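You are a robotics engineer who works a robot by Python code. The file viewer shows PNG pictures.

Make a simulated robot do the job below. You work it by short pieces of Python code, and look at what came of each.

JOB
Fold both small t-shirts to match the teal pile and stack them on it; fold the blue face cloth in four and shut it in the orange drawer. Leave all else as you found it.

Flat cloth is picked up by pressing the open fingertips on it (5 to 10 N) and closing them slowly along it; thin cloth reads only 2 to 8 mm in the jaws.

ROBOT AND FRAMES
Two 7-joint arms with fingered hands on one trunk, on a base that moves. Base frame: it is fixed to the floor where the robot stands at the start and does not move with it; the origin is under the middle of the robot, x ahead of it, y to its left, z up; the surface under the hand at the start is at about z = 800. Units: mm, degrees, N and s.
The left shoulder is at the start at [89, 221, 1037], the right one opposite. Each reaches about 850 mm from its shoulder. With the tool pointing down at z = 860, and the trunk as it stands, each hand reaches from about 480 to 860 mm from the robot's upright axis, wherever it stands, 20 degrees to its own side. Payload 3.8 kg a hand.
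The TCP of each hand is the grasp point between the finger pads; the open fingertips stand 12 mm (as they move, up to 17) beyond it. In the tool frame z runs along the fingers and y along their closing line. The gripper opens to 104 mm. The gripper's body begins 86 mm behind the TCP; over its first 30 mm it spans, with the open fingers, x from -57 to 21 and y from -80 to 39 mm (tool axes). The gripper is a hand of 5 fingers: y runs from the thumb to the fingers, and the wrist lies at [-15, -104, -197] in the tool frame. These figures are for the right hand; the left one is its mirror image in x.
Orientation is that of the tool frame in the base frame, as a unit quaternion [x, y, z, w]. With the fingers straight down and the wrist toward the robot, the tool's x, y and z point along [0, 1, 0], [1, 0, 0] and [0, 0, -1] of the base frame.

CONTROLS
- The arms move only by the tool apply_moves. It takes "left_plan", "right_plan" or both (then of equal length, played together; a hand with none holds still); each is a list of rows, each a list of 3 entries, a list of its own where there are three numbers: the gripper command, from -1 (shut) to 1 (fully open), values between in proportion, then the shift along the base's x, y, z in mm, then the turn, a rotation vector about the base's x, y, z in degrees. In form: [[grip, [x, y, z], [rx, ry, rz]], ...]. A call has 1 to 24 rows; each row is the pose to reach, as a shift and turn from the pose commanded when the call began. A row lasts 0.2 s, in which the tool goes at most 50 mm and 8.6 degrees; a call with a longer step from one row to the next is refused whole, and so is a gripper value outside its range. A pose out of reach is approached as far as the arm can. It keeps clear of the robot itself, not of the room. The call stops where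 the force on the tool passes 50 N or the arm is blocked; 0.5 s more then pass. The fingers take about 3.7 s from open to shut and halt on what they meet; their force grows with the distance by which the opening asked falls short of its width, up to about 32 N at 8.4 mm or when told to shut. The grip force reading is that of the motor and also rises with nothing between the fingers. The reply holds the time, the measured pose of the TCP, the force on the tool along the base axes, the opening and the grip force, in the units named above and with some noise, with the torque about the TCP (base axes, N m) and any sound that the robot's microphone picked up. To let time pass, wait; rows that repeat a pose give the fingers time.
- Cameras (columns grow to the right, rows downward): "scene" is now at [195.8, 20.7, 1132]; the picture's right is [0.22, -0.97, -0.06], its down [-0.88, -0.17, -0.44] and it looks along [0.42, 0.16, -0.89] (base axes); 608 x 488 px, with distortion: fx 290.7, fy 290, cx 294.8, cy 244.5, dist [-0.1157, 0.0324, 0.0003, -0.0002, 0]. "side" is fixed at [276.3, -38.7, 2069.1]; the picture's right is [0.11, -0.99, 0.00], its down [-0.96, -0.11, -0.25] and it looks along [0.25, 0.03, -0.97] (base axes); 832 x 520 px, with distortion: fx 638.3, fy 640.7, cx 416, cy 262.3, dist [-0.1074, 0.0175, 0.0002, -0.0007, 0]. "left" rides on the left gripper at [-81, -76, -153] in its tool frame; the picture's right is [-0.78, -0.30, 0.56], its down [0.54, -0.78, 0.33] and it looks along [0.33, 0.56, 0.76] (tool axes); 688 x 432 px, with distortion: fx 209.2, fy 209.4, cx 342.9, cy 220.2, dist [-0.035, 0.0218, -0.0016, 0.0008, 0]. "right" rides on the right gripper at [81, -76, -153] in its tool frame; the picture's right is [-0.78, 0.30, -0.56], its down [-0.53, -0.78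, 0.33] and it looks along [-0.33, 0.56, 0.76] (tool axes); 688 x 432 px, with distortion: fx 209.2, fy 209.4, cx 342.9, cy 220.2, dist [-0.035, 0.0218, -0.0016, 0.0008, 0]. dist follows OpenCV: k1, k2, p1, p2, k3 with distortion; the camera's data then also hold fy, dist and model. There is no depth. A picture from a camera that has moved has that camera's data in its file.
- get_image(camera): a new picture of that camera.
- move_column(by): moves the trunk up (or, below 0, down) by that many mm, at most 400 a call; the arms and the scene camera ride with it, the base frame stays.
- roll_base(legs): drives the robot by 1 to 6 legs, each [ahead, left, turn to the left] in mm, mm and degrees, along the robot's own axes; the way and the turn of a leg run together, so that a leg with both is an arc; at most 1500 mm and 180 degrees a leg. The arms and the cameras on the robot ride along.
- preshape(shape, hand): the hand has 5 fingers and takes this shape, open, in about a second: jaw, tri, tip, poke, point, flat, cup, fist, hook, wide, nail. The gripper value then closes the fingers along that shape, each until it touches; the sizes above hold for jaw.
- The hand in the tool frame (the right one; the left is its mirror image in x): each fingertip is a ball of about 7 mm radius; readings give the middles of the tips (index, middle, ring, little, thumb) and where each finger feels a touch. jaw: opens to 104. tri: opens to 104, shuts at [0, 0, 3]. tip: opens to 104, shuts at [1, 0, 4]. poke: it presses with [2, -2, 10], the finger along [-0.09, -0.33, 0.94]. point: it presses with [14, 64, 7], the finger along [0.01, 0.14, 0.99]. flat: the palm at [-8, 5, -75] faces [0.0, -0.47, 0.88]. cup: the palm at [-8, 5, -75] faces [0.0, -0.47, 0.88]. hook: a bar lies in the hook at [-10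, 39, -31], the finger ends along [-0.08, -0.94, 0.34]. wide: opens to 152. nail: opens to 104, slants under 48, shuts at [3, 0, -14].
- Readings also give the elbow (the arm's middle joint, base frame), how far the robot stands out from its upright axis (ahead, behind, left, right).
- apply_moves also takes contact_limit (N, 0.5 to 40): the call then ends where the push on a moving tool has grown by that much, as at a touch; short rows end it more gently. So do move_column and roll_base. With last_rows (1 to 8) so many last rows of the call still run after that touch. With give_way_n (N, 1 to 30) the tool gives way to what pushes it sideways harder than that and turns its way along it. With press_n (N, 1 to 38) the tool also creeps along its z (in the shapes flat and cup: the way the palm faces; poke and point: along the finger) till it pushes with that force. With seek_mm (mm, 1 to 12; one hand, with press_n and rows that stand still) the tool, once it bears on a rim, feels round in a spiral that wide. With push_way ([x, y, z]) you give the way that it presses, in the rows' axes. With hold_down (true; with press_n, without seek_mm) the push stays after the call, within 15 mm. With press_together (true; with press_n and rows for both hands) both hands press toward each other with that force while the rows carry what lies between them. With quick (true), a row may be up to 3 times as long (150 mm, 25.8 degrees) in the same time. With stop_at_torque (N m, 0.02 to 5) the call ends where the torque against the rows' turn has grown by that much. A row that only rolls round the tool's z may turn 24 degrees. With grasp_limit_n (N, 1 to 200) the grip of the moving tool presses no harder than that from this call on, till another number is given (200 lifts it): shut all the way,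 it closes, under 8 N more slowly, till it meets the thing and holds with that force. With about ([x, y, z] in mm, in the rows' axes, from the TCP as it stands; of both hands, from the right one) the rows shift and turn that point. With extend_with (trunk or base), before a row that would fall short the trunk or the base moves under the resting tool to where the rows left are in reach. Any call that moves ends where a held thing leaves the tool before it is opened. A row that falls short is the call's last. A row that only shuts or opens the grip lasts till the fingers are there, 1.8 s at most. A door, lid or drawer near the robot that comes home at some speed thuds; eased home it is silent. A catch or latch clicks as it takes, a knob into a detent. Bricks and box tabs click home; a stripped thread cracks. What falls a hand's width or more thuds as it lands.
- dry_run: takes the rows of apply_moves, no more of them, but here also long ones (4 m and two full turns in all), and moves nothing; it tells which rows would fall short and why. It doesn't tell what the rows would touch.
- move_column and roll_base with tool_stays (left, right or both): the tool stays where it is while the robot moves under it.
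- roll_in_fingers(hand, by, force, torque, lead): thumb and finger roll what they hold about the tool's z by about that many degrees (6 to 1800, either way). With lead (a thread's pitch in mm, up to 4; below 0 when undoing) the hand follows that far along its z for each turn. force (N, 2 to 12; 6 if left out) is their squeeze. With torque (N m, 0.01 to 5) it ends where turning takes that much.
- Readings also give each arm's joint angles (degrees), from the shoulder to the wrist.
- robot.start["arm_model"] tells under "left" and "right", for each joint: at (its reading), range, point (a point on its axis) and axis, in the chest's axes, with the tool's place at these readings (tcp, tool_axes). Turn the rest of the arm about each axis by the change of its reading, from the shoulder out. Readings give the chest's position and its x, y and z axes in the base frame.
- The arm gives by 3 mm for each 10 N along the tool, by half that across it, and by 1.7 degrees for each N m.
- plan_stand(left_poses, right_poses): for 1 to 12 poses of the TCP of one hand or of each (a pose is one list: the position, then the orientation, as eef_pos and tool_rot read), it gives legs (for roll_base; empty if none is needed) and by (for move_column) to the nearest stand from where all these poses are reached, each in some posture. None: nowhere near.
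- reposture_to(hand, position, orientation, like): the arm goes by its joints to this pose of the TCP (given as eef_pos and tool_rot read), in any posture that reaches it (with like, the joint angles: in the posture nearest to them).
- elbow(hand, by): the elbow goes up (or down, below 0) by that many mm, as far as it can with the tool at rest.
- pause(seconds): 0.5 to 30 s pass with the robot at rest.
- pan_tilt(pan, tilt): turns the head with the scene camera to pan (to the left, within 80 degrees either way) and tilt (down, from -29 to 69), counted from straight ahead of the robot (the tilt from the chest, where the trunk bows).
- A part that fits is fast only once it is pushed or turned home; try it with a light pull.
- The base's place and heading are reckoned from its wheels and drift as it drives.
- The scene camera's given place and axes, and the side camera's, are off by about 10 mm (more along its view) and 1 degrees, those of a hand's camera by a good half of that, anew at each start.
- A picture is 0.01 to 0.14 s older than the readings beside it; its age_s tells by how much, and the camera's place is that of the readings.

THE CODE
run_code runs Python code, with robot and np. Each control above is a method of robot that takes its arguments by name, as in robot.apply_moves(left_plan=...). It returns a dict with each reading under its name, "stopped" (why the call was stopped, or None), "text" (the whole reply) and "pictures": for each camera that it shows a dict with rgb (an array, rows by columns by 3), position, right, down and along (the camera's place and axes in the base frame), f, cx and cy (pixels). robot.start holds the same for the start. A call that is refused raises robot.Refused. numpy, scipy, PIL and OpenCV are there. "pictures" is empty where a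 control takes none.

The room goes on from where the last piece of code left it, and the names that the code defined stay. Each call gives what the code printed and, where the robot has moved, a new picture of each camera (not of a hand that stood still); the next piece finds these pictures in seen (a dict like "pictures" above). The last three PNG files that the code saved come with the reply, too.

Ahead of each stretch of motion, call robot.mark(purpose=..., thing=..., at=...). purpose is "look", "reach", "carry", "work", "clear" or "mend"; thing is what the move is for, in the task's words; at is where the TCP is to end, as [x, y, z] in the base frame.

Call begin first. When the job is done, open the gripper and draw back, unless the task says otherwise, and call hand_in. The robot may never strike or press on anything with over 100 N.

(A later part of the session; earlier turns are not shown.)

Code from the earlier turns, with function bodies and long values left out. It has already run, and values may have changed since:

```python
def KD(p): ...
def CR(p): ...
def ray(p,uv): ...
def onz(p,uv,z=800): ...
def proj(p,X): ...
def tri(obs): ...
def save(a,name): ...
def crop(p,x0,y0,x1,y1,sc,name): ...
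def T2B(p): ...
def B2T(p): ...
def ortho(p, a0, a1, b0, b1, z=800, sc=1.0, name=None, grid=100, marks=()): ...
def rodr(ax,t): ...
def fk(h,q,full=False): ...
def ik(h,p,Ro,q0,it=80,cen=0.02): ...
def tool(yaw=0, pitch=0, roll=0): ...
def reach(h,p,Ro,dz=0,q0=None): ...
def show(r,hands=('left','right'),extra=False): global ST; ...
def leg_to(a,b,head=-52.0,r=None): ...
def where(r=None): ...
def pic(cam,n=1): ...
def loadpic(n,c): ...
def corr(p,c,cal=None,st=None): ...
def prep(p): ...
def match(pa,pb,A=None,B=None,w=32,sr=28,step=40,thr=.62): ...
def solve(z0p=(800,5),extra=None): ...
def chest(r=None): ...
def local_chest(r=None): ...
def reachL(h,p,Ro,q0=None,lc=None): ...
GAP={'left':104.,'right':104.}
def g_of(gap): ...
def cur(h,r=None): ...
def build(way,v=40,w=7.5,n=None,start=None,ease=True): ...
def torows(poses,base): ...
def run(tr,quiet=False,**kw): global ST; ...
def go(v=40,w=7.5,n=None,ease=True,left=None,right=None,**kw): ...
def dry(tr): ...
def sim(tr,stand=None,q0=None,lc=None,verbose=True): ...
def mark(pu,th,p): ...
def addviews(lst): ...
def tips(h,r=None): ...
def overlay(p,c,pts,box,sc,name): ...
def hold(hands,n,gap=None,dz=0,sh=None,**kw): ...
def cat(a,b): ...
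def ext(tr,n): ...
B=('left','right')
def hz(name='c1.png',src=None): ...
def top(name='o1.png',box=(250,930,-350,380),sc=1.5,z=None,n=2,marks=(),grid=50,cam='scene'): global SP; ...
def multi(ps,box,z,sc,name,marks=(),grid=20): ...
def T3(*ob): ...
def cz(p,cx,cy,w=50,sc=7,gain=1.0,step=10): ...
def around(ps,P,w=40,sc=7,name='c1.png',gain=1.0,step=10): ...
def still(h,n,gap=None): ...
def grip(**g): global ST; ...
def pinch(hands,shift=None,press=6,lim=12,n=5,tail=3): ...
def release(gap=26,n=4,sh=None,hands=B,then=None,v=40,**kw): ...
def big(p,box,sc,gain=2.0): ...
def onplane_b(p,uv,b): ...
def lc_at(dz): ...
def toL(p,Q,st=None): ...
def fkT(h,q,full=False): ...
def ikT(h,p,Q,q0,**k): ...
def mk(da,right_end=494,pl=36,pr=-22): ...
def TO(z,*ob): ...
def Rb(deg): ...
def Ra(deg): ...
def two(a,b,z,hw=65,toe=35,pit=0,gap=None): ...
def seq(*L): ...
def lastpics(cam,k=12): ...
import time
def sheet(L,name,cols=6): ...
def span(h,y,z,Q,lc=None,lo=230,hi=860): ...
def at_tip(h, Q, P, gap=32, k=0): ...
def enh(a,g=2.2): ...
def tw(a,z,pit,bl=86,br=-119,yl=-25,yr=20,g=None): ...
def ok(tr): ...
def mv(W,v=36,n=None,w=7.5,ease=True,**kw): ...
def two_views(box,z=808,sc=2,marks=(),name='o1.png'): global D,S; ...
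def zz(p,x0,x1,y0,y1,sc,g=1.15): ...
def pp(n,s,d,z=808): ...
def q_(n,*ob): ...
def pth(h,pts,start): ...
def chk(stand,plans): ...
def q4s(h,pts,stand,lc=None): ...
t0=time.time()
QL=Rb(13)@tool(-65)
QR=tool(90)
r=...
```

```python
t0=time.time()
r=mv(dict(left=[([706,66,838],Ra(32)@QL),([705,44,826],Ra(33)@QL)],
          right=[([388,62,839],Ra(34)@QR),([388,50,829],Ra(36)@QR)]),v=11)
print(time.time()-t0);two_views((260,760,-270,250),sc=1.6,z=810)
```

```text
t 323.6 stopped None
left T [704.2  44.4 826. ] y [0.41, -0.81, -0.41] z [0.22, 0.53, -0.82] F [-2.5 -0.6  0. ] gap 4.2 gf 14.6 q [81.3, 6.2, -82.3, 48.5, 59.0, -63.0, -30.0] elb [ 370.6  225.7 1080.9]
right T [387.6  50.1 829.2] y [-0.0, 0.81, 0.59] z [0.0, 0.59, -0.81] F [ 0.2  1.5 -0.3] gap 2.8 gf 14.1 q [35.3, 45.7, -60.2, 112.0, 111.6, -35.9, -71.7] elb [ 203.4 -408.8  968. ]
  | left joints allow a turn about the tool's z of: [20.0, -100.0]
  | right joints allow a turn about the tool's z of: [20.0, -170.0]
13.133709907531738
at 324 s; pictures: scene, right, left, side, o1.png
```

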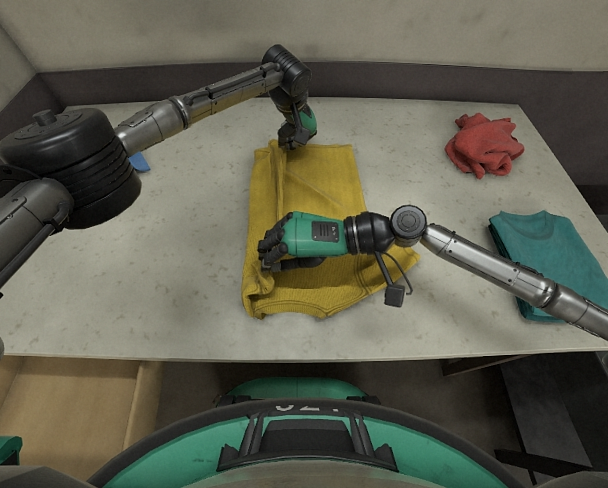

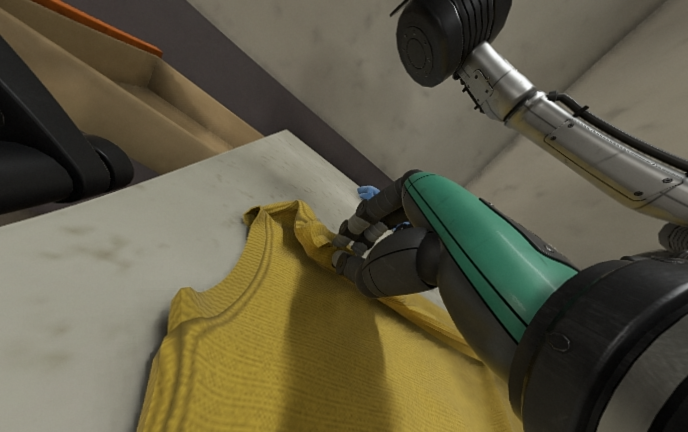

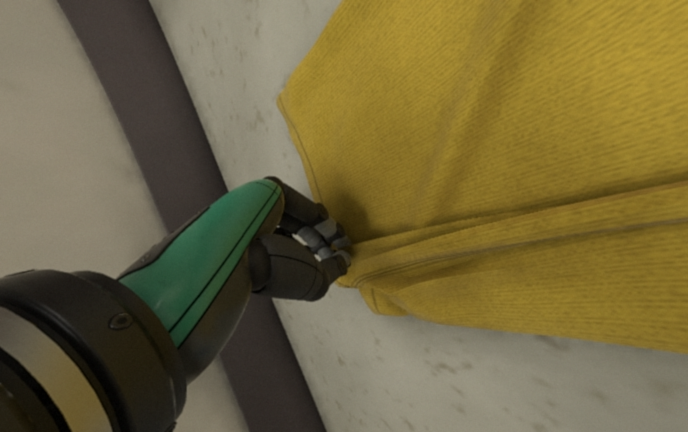

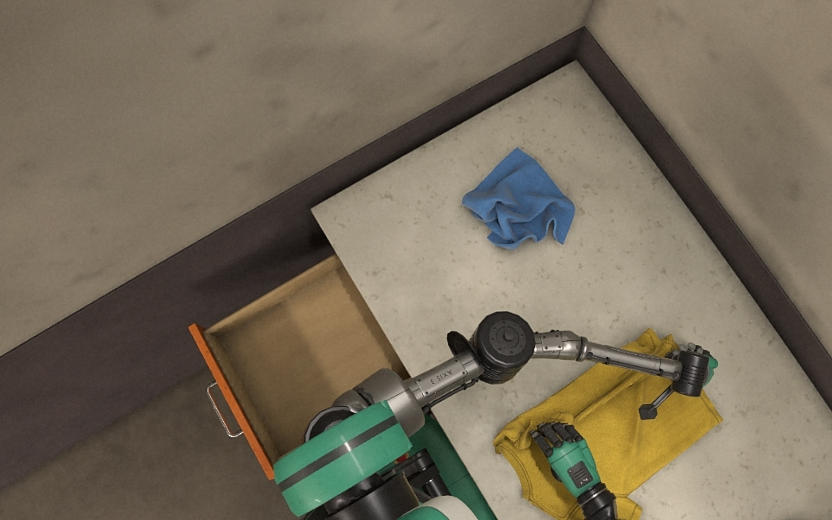

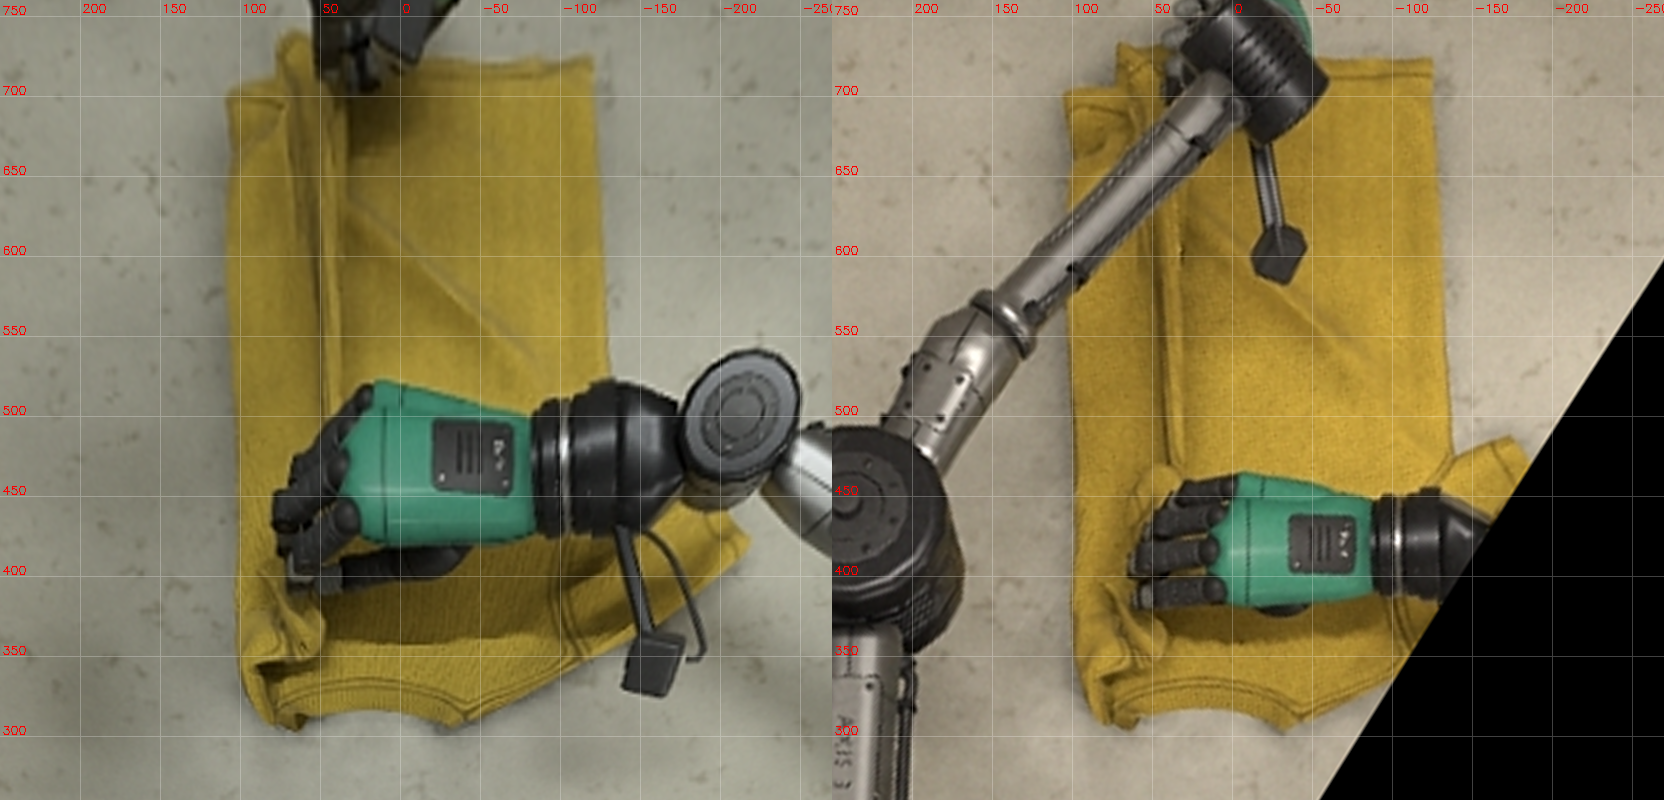

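```python
t0=time.time()
a=build(dict(left=[([701,36,824],)],right=[([388,49,827],)]),n=2,ease=False)
st={h:a[h][-1][:2] for h in B}
b={h:[(st[h][0]+[0,0,1.5*(i+1)],st[h][1],6.5*(i+1)) for i in range(4)] for h in B}
GAPo=dict(GAP);GAP.update(left=26,right=26)
c=build(dict(left=[([698,22,868],Ra(28)@QL,26),([560,95,915],tool(-80),28),([440,-60,905],tool(-90),31)],
             right=[([388,30,872],Ra(30)@QR,26),([500,-215,915],tool(80),24),([660,-150,890],Rb(10)@tool(72),22)]),v=38,start={h:b[h][-1][:2] for h in B});GAP.update(GAPo)
tr=cat(cat(a,b),c);sim(tr);print(len(tr['left']))
if ok(tr):
    mark('clear','yellow t-shirt',(440,-60,905));r=run(tr)
print(time.time()-t0);two_views((260,760,-270,250),sc=1.6,z=808)
```

```text
left bad [] of 22 elbow min 1038 margin 28 q [ 69.  29. -69. 108.  79. -68. -19.]
right bad [] of 22 elbow min 913 margin 20 q [ 64.  36. -49.  75.  83. -67. -52.]
22
t 328.5 stopped None
left T [440.6 -60.4 905.1] y [0.0, -1.0, -0.0] z [0.0, 0.0, -1.0] F [-1.6 -0.5  0.2] gap 28.8 gf 0.0 q [71.4, 29.8, -71.4, 108.1, 80.9, -66.0, -18.4] elb [ 332.6  344.3 1048.9]
right T [ 660.1 -149.7  889.8] y [0.3, 0.95, 0.06] z [0.17, 0.01, -0.99] F [-0.2  1.  -0.5] gap 21.8 gf 0.1 q [69.7, 39.5, -59.0, 74.7, 90.5, -61.9, -52.1] elb [ 307.2 -384.8 1060.1]
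  | left joints allow a turn about the tool's z of: [160.0, -170.0]
  | right joints allow a turn about the tool's z of: [200.0, -60.0]
24.26616382598877
at 328 s; pictures: scene, right, left, side, o1.png
```

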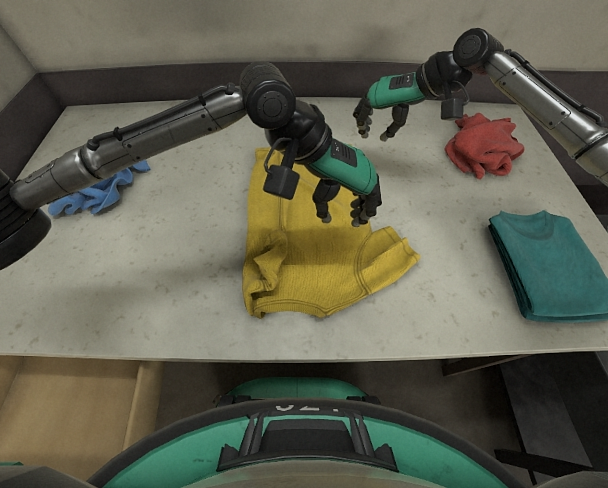

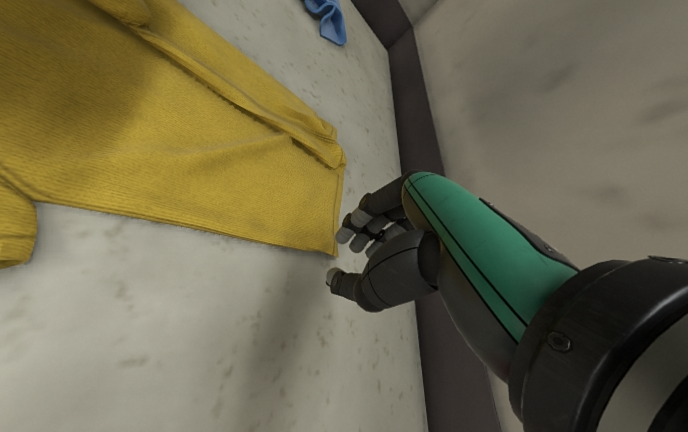

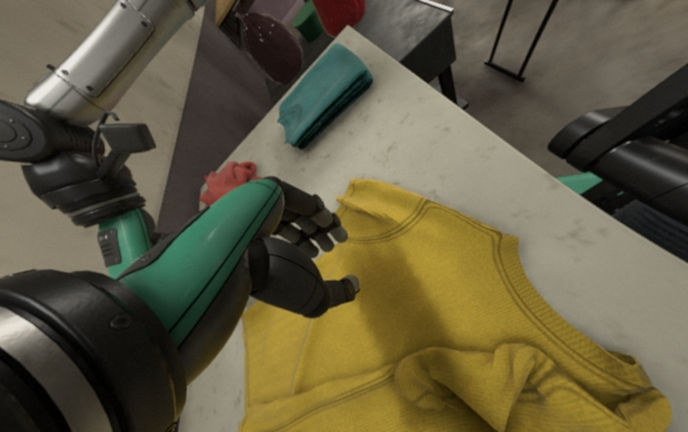

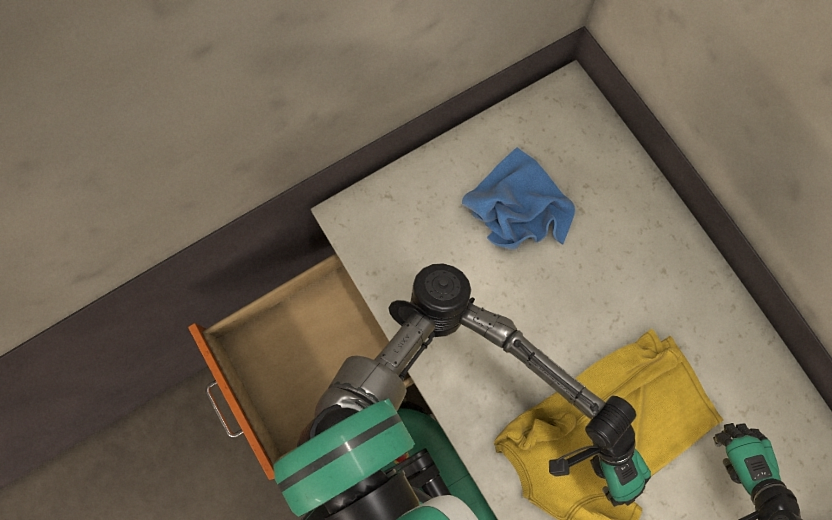

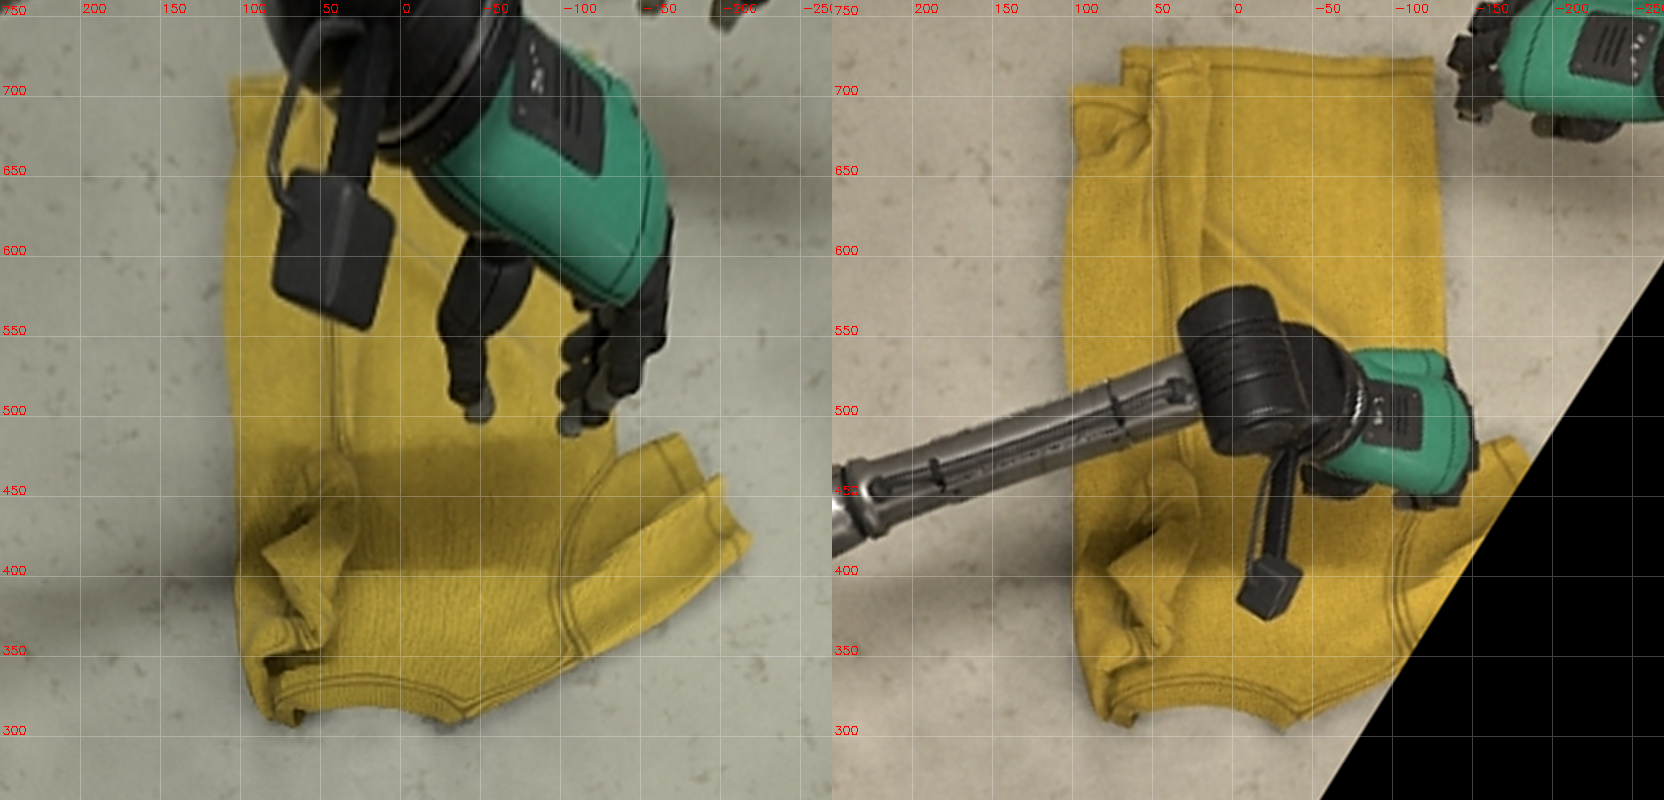

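```python
L=corr(pic('left',3),'left');S=corr(pic('scene',4),'scene');D=corr(pic('side',3),'side')
save(zz(L,370,688,310,432,4.5),'c1.png');save(np.hstack([zz(S,232,312,220,325,8),zz(D,490,580,395,500,8)]),'c2.png')
pp('tip',(416,86),(405,76));pp('near',(362,50),(352,46));pp('far',(478,45),(470,40));pp('sh',(365,80),(357,76))
```

```text
tip [399.1  79.7 840.9] [1.0, 1.0]
near [349.2  48.3 837.2] [1.1, 1.1]
far [465.7  42.9 827. ] [0.7, 0.7]
sh [354.8  77.2 830.6] [0.9, 0.9]
at 328 s; pictures: c1.png, c2.png
```

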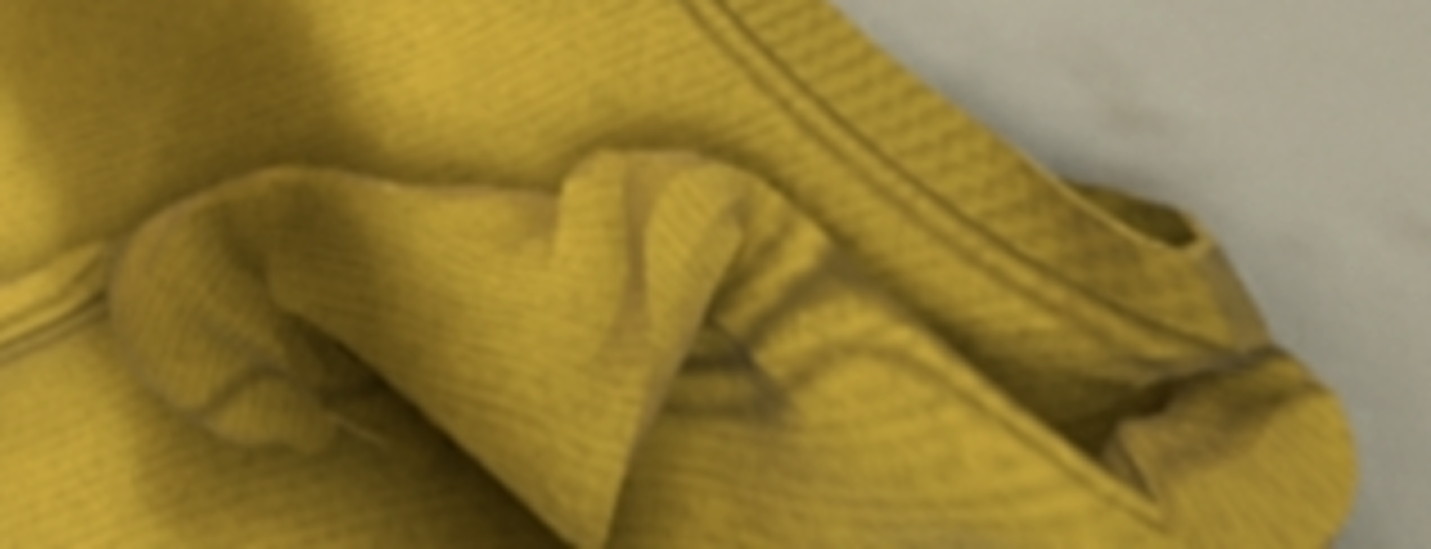

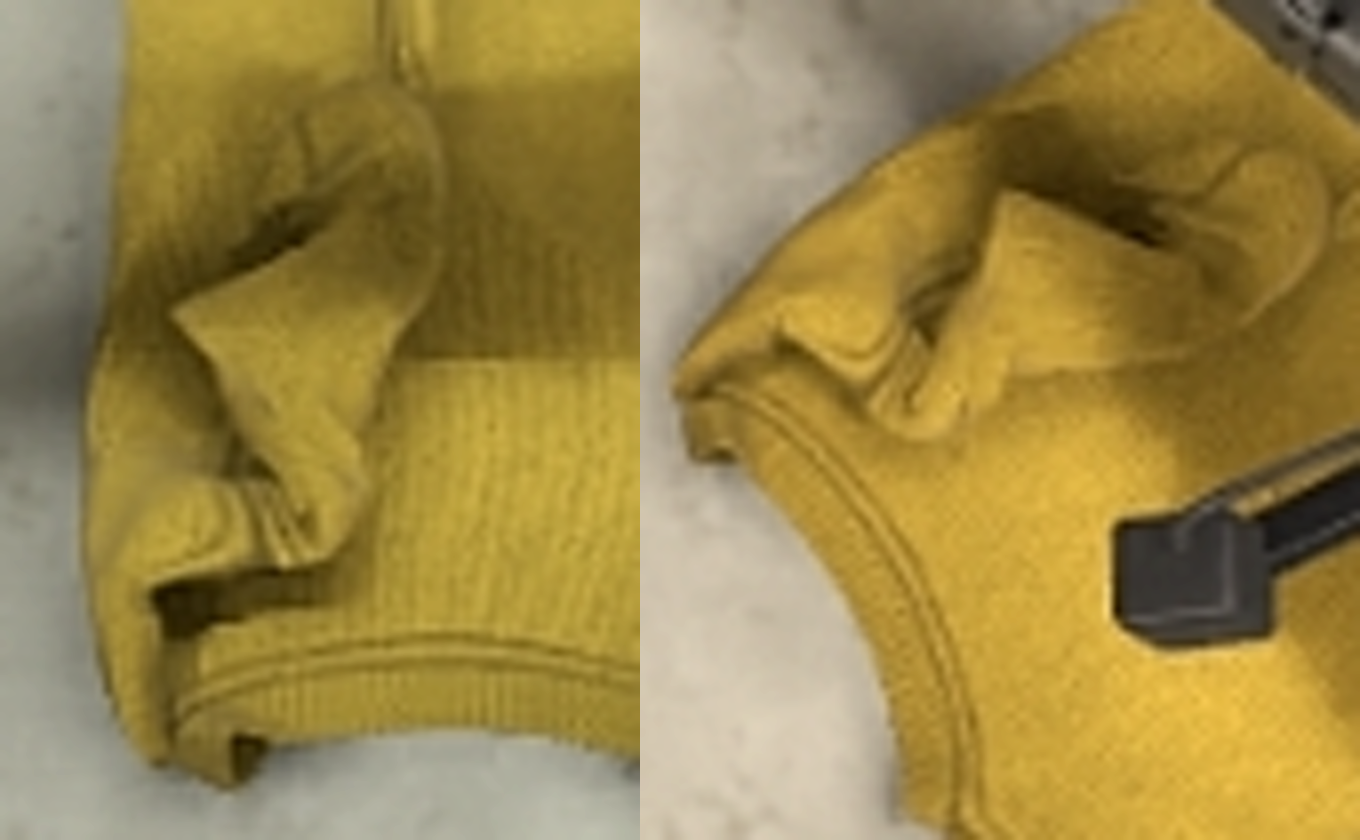

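```python
t0=time.time()
QT=tool(-90,26)
u0=at_tip('left',QT,(402,103,826),60,4);u1=at_tip('left',QT,(404,55,825),60,4);u2=at_tip('left',QT,(408,5,822),60,4);print(u0,u2)
a=build(dict(left=[(u0+[5,-10,50],QT,60),(u0+[0,3,18],QT,60),(u0,QT,60)]),v=34)
GAPo=dict(GAP);GAP['left']=60
b=build(dict(left=[(u1,),(u2,)]),v=14,start={'left':a['left'][-1][:2]});GAP.update(GAPo)
tr=cat(a,b);sim(tr)
if ok(tr):
    mark('work','yellow t-shirt',u2);r=run(tr)
print(time.time()-t0,tips('left'));two_views((280,540,-140,160),sc=2.8,z=815)
```

```text
[402.   70.2 845.4] [408.  -27.8 841.4]
left bad [] of 16 elbow min 926 margin 23 q [ 25.  35. -39. 114.  86. -58. -53.]
t 332.0 stopped None
left T [407.6 -27.6 840.6] y [-0.01, -0.9, 0.44] z [-0.0, -0.44, -0.9] F [-1.8 -0.1  0.1] gap 59.1 gf 0.1 q [45.5, 47.2, -64.0, 113.6, 100.3, -40.1, -54.6] elb [232.6 419.8 995.1]
  | left joints allow a turn about the tool's z of: [160.0, -20.0]
14.554102182388306 [[400.7 -62.1 852.8]
 [417.7 -62.3 853.3]
 [434.9 -62.6 857.5]
 [450.4 -58.8 869.2]
 [408.3   4.6 821.8]]
at 332 s; pictures: scene, left, side, o1.png
```

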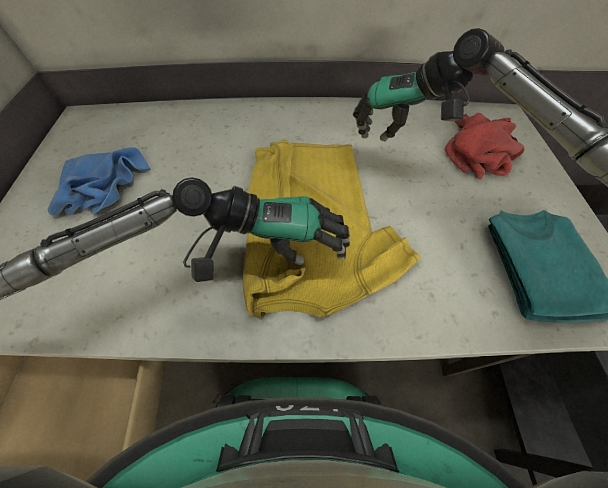

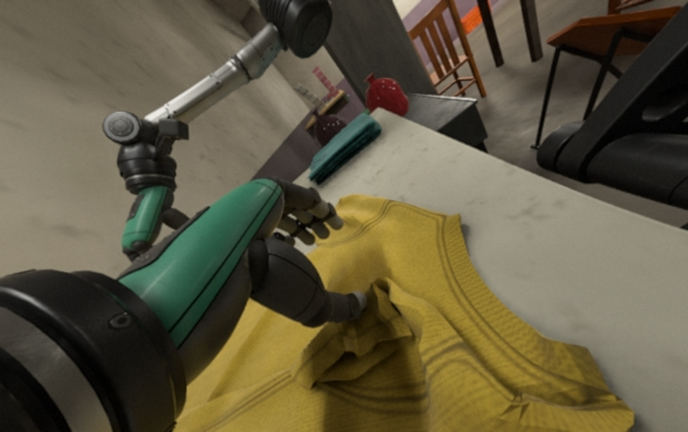

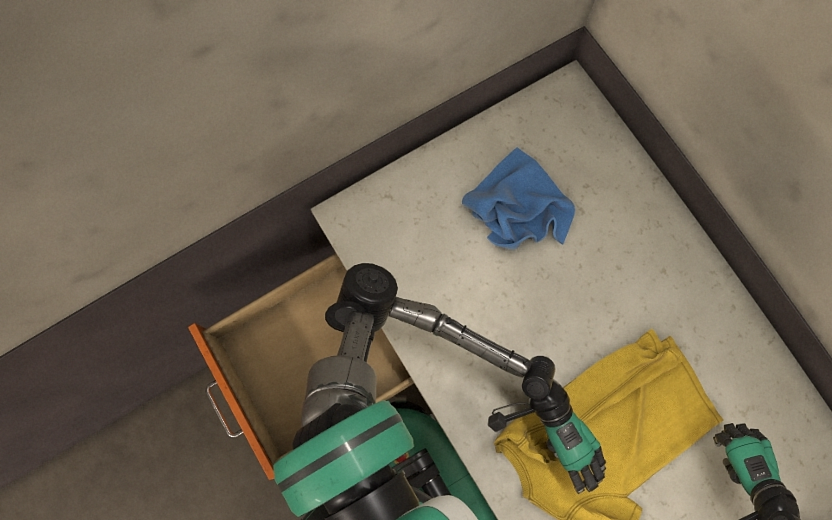

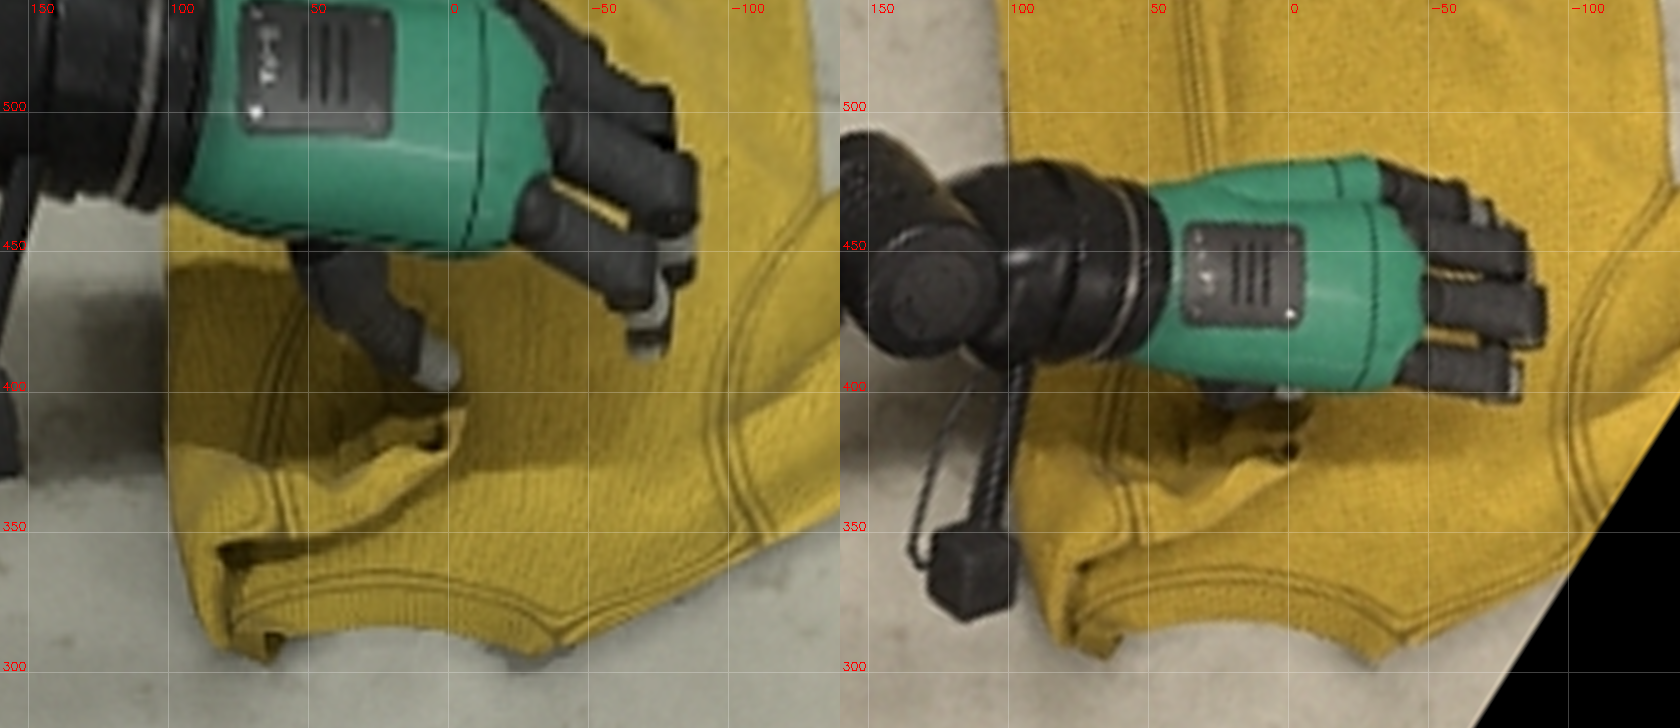

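```python
L=corr(pic('left',3),'left')
save(zz(L,280,470,265,410,7,1.35),'c1.png')
pp('tip',(396,-6),(394,-8),815);pp('loop',(381,4),(379,2),815);pp('seam',(350,58),(347,54),815)
save(np.hstack([ortho(p,330,490,-30,110,z=822,sc=4.5,grid=20) for p in (L,S)]),'c2.png')
```

```text
tip [392.7  -6.3 822.1] [0.6, 0.6]
loop [377.7   3.6 822.6] [0.5, 0.5]
seam [345.   56.  828.7] [0.7, 0.7]
at 332 s; pictures: c1.png, c2.png
```

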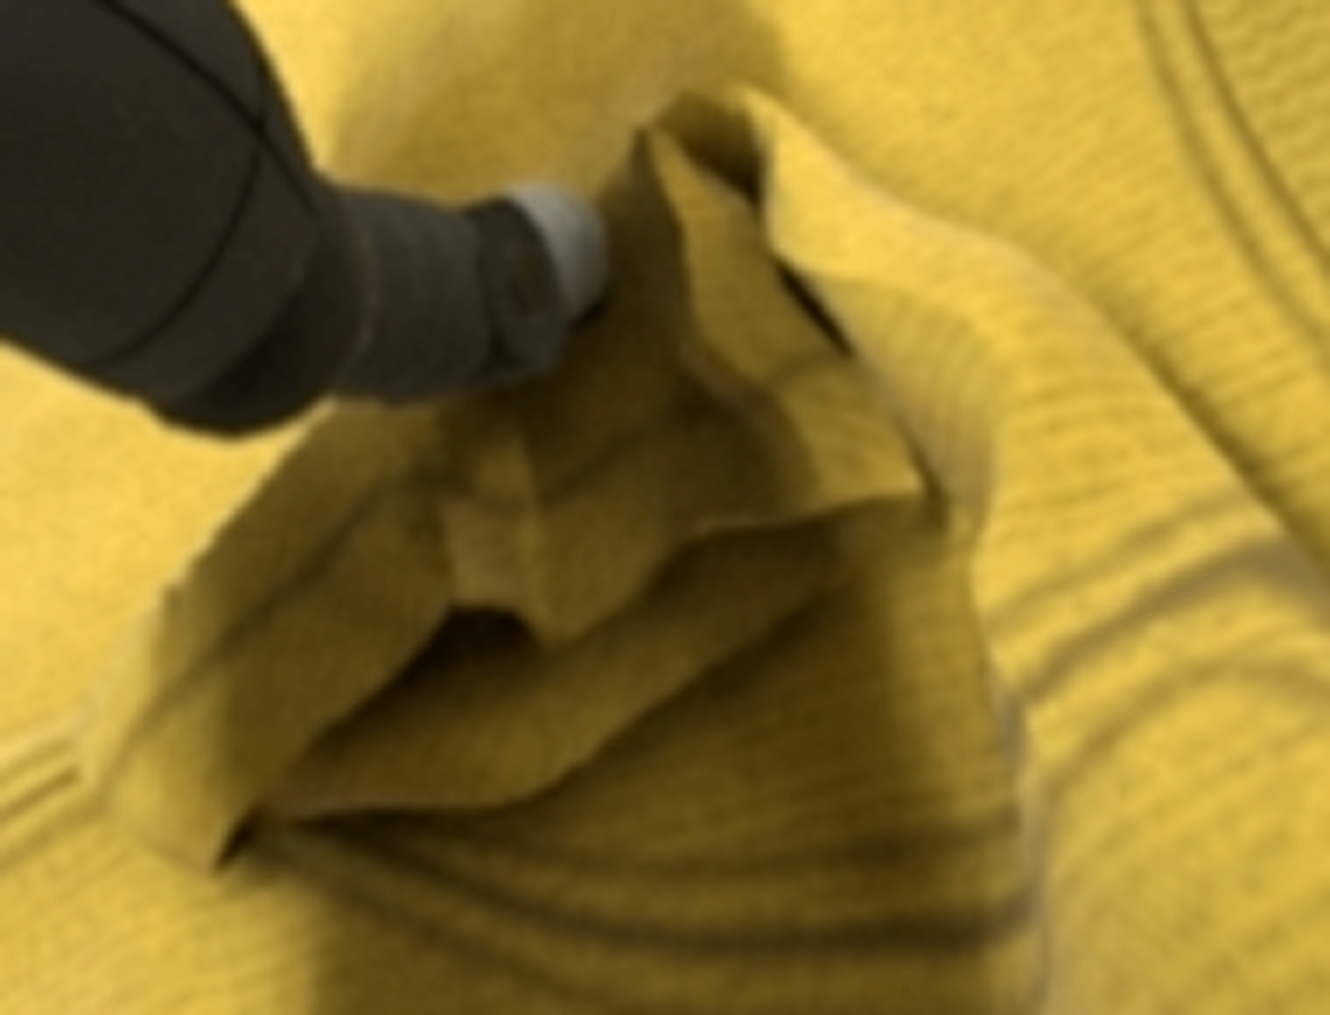

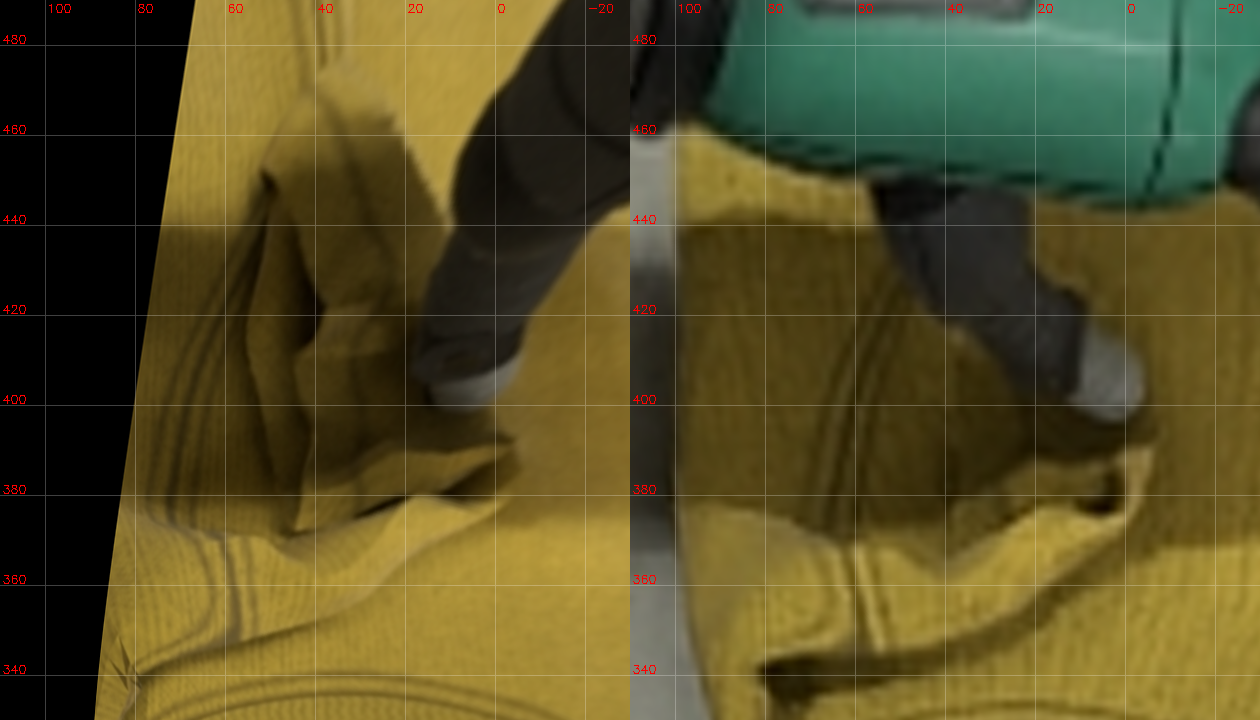

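```python
t0=time.time()
QL=tool(-90);QR=Rb(9)@tool(72)
mark('reach','yellow t-shirt',(428,-181,815))
r=mv(dict(left=[([412,-60,872],tool(-90,18),52),([427,-172,868],QL,33),([428,-181,822],QL,31)],right=[([675,-135,880],QR,24),([700,-104,850],QR,24),([703,-97,819],QR,24)]),v=28)
print(tips('left'),tips('right'));hz();print(time.time()-t0)
```

```text
t 334.2 stopped None
left T [ 428.3 -180.6  821.9] y [0.0, -1.0, 0.0] z [0.0, -0.0, -1.0] F [-2.  -0.2  0.2] gap 31.9 gf 0.1 q [68.1, 8.7, -81.5, 88.8, 69.9, -56.6, -15.2] elb [ 345.3  238.8 1019. ]
right T [702.7 -96.7 819.2] y [0.31, 0.95, 0.05] z [0.16, -0.0, -0.99] F [-0.2  0.8 -0.2] gap 23.2 gf 0.1 q [70.9, 22.4, -62.7, 50.8, 89.9, -56.3, -61.3] elb [ 343.1 -306.2 1045.9]
  | left joints allow a turn about the tool's z of: [70.0, -110.0]
  | right joints allow a turn about the tool's z of: [110.0, -20.0]
[[ 422.9 -203.4  818.3]
 [ 439.2 -204.2  818. ]
 [ 454.9 -203.5  821.9]
 [ 470.8 -206.9  833.7]
 [ 429.  -158.   819.1]] [[ 703.5  -76.6  816.3]
 [ 719.4  -82.4  817.6]
 [ 735.   -87.9  824.5]
 [ 746.9  -89.8  838.2]
 [ 697.2 -114.8  815.3]]
12.261543035507202
at 334 s; pictures: scene, right, left, side, c1.png
```

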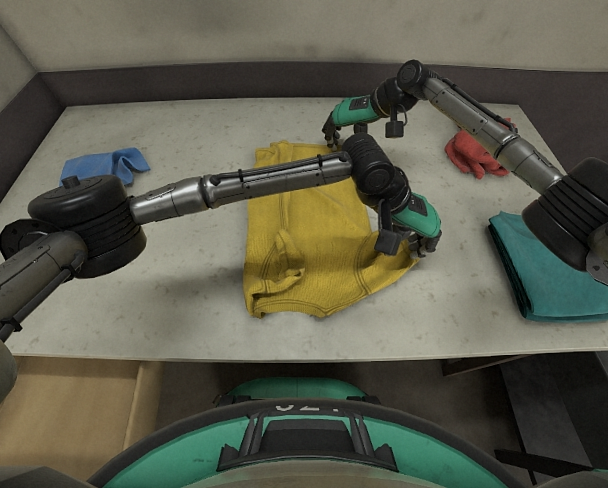

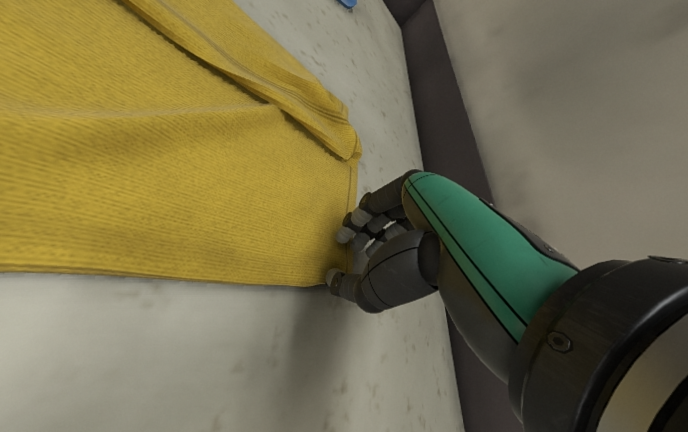

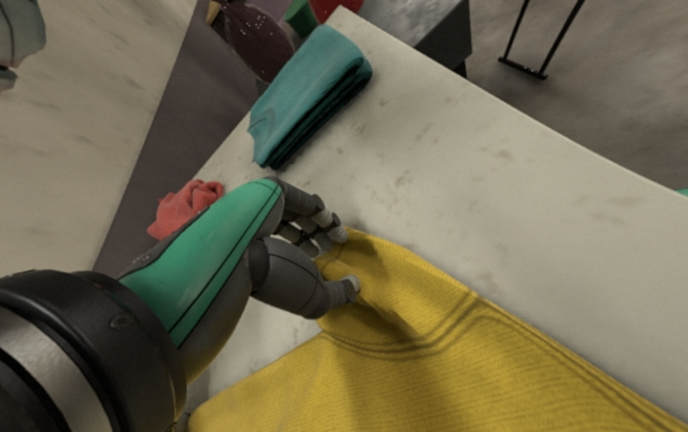

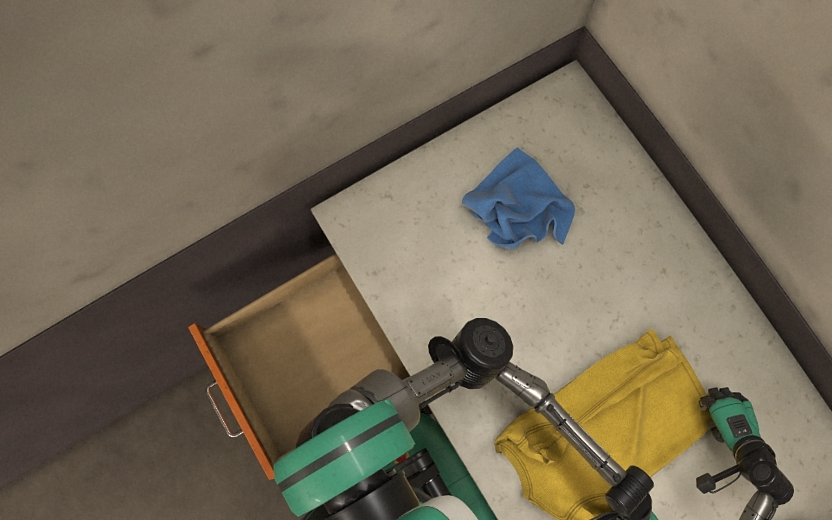

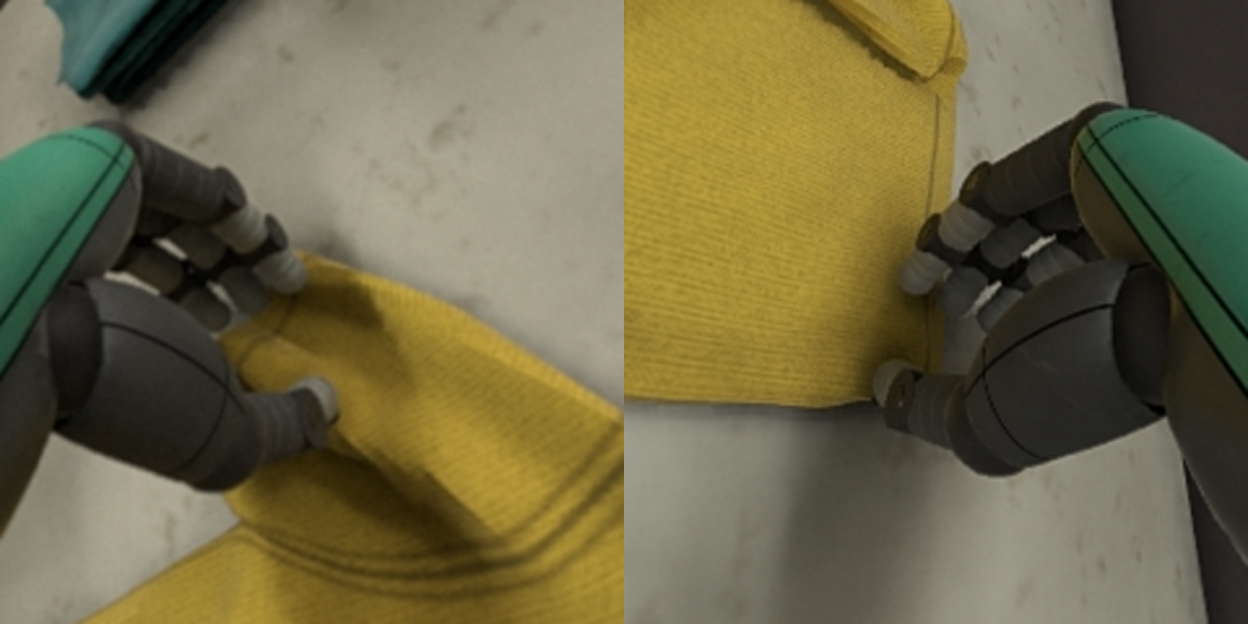

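```python
t0=time.time()
mark('work','yellow t-shirt',(428,-10,835))
r=go(right=[([695,-96,817],)],left=[([428,-180,818],)],n=1,ease=False,quiet=True)
r=pinch(B,shift={'left':-12,'right':8},press=6,lim=14)
if min(r['left_finger_gap'],r['right_finger_gap'])>1.5:
    pL,pR=cur('left')[0],cur('right')[0];QR=Rb(12)@tool(70)
    r=mv(dict(left=[([428,-163,830],Ra(-2)@QL),([427,-135,872],Ra(-8)@QL),([426,-80,895],Ra(-18)@QL),([425,-8,842],Ra(-32)@QL)],
          right=[([698,-92,824],QR),([700,-92,836],Ra(-6)@QR),([701,-78,846],Ra(-16)@QR),([701,-45,831],Ra(-32)@QR)]),v=18)
print(time.time()-t0);two_views((260,760,-200,180),sc=1.8,z=810)
```

```text
pressed [('left', array([ 427.7, -180.9,  813.1]), 7.2), ('right', array([697. , -96.3, 812.1]), 6.6)]
t 338.9 stopped None
left T [ 427.7 -169.9  811.8] y [0.0, -1.0, 0.01] z [0.01, -0.01, -1.0] F [-1.2 -1.9  7.4] gap 10.4 gf 14.2 q [66.8, 10.8, -81.7, 90.0, 69.5, -55.3, -16.4] elb [ 341.2  249.9 1013. ]
right T [700.2 -88.7 811.2] y [0.31, 0.95, 0.05] z [0.16, 0.0, -0.99] F [-1.  -1.1  7. ] gap 7.0 gf 14.2 q [69.9, 21.4, -62.5, 50.4, 89.1, -55.1, -61.3] elb [ 342.4 -300.8 1041. ]
  | left_mean force: [-2.76, 0.16, 6.47]
  | right_mean force: [-1.0, -0.27, 6.73]
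  | left joints allow a turn about the tool's z of: [80.0, -110.0]
  | right joints allow a turn about the tool's z of: [110.0, -20.0]
t 343.1 stopped None
left T [425.5  -6.4 838.2] y [0.0, -0.85, 0.53] z [-0.01, -0.53, -0.85] F [-2.1 -0.3  0.1] gap 4.8 gf 14.2 q [39.7, 48.1, -57.5, 108.7, 113.2, -42.5, -69.4] elb [215.7 424.1 985. ]
right T [700.2 -44.3 825.4] y [0.33, 0.83, -0.45] z [0.2, -0.52, -0.83] F [ 0.4  0.1 -0.6] gap 5.3 gf 14.1 q [81.2, 5.1, -79.9, 45.1, 62.2, -65.4, -37.9] elb [ 369.7 -215.3 1080.9]
  | left joints allow a turn about the tool's z of: [150.0, -20.0]
  | right joints allow a turn about the tool's z of: [110.0, -10.0]
70.00211572647095
at 344 s; pictures: scene, right, left, side, o1.png
```

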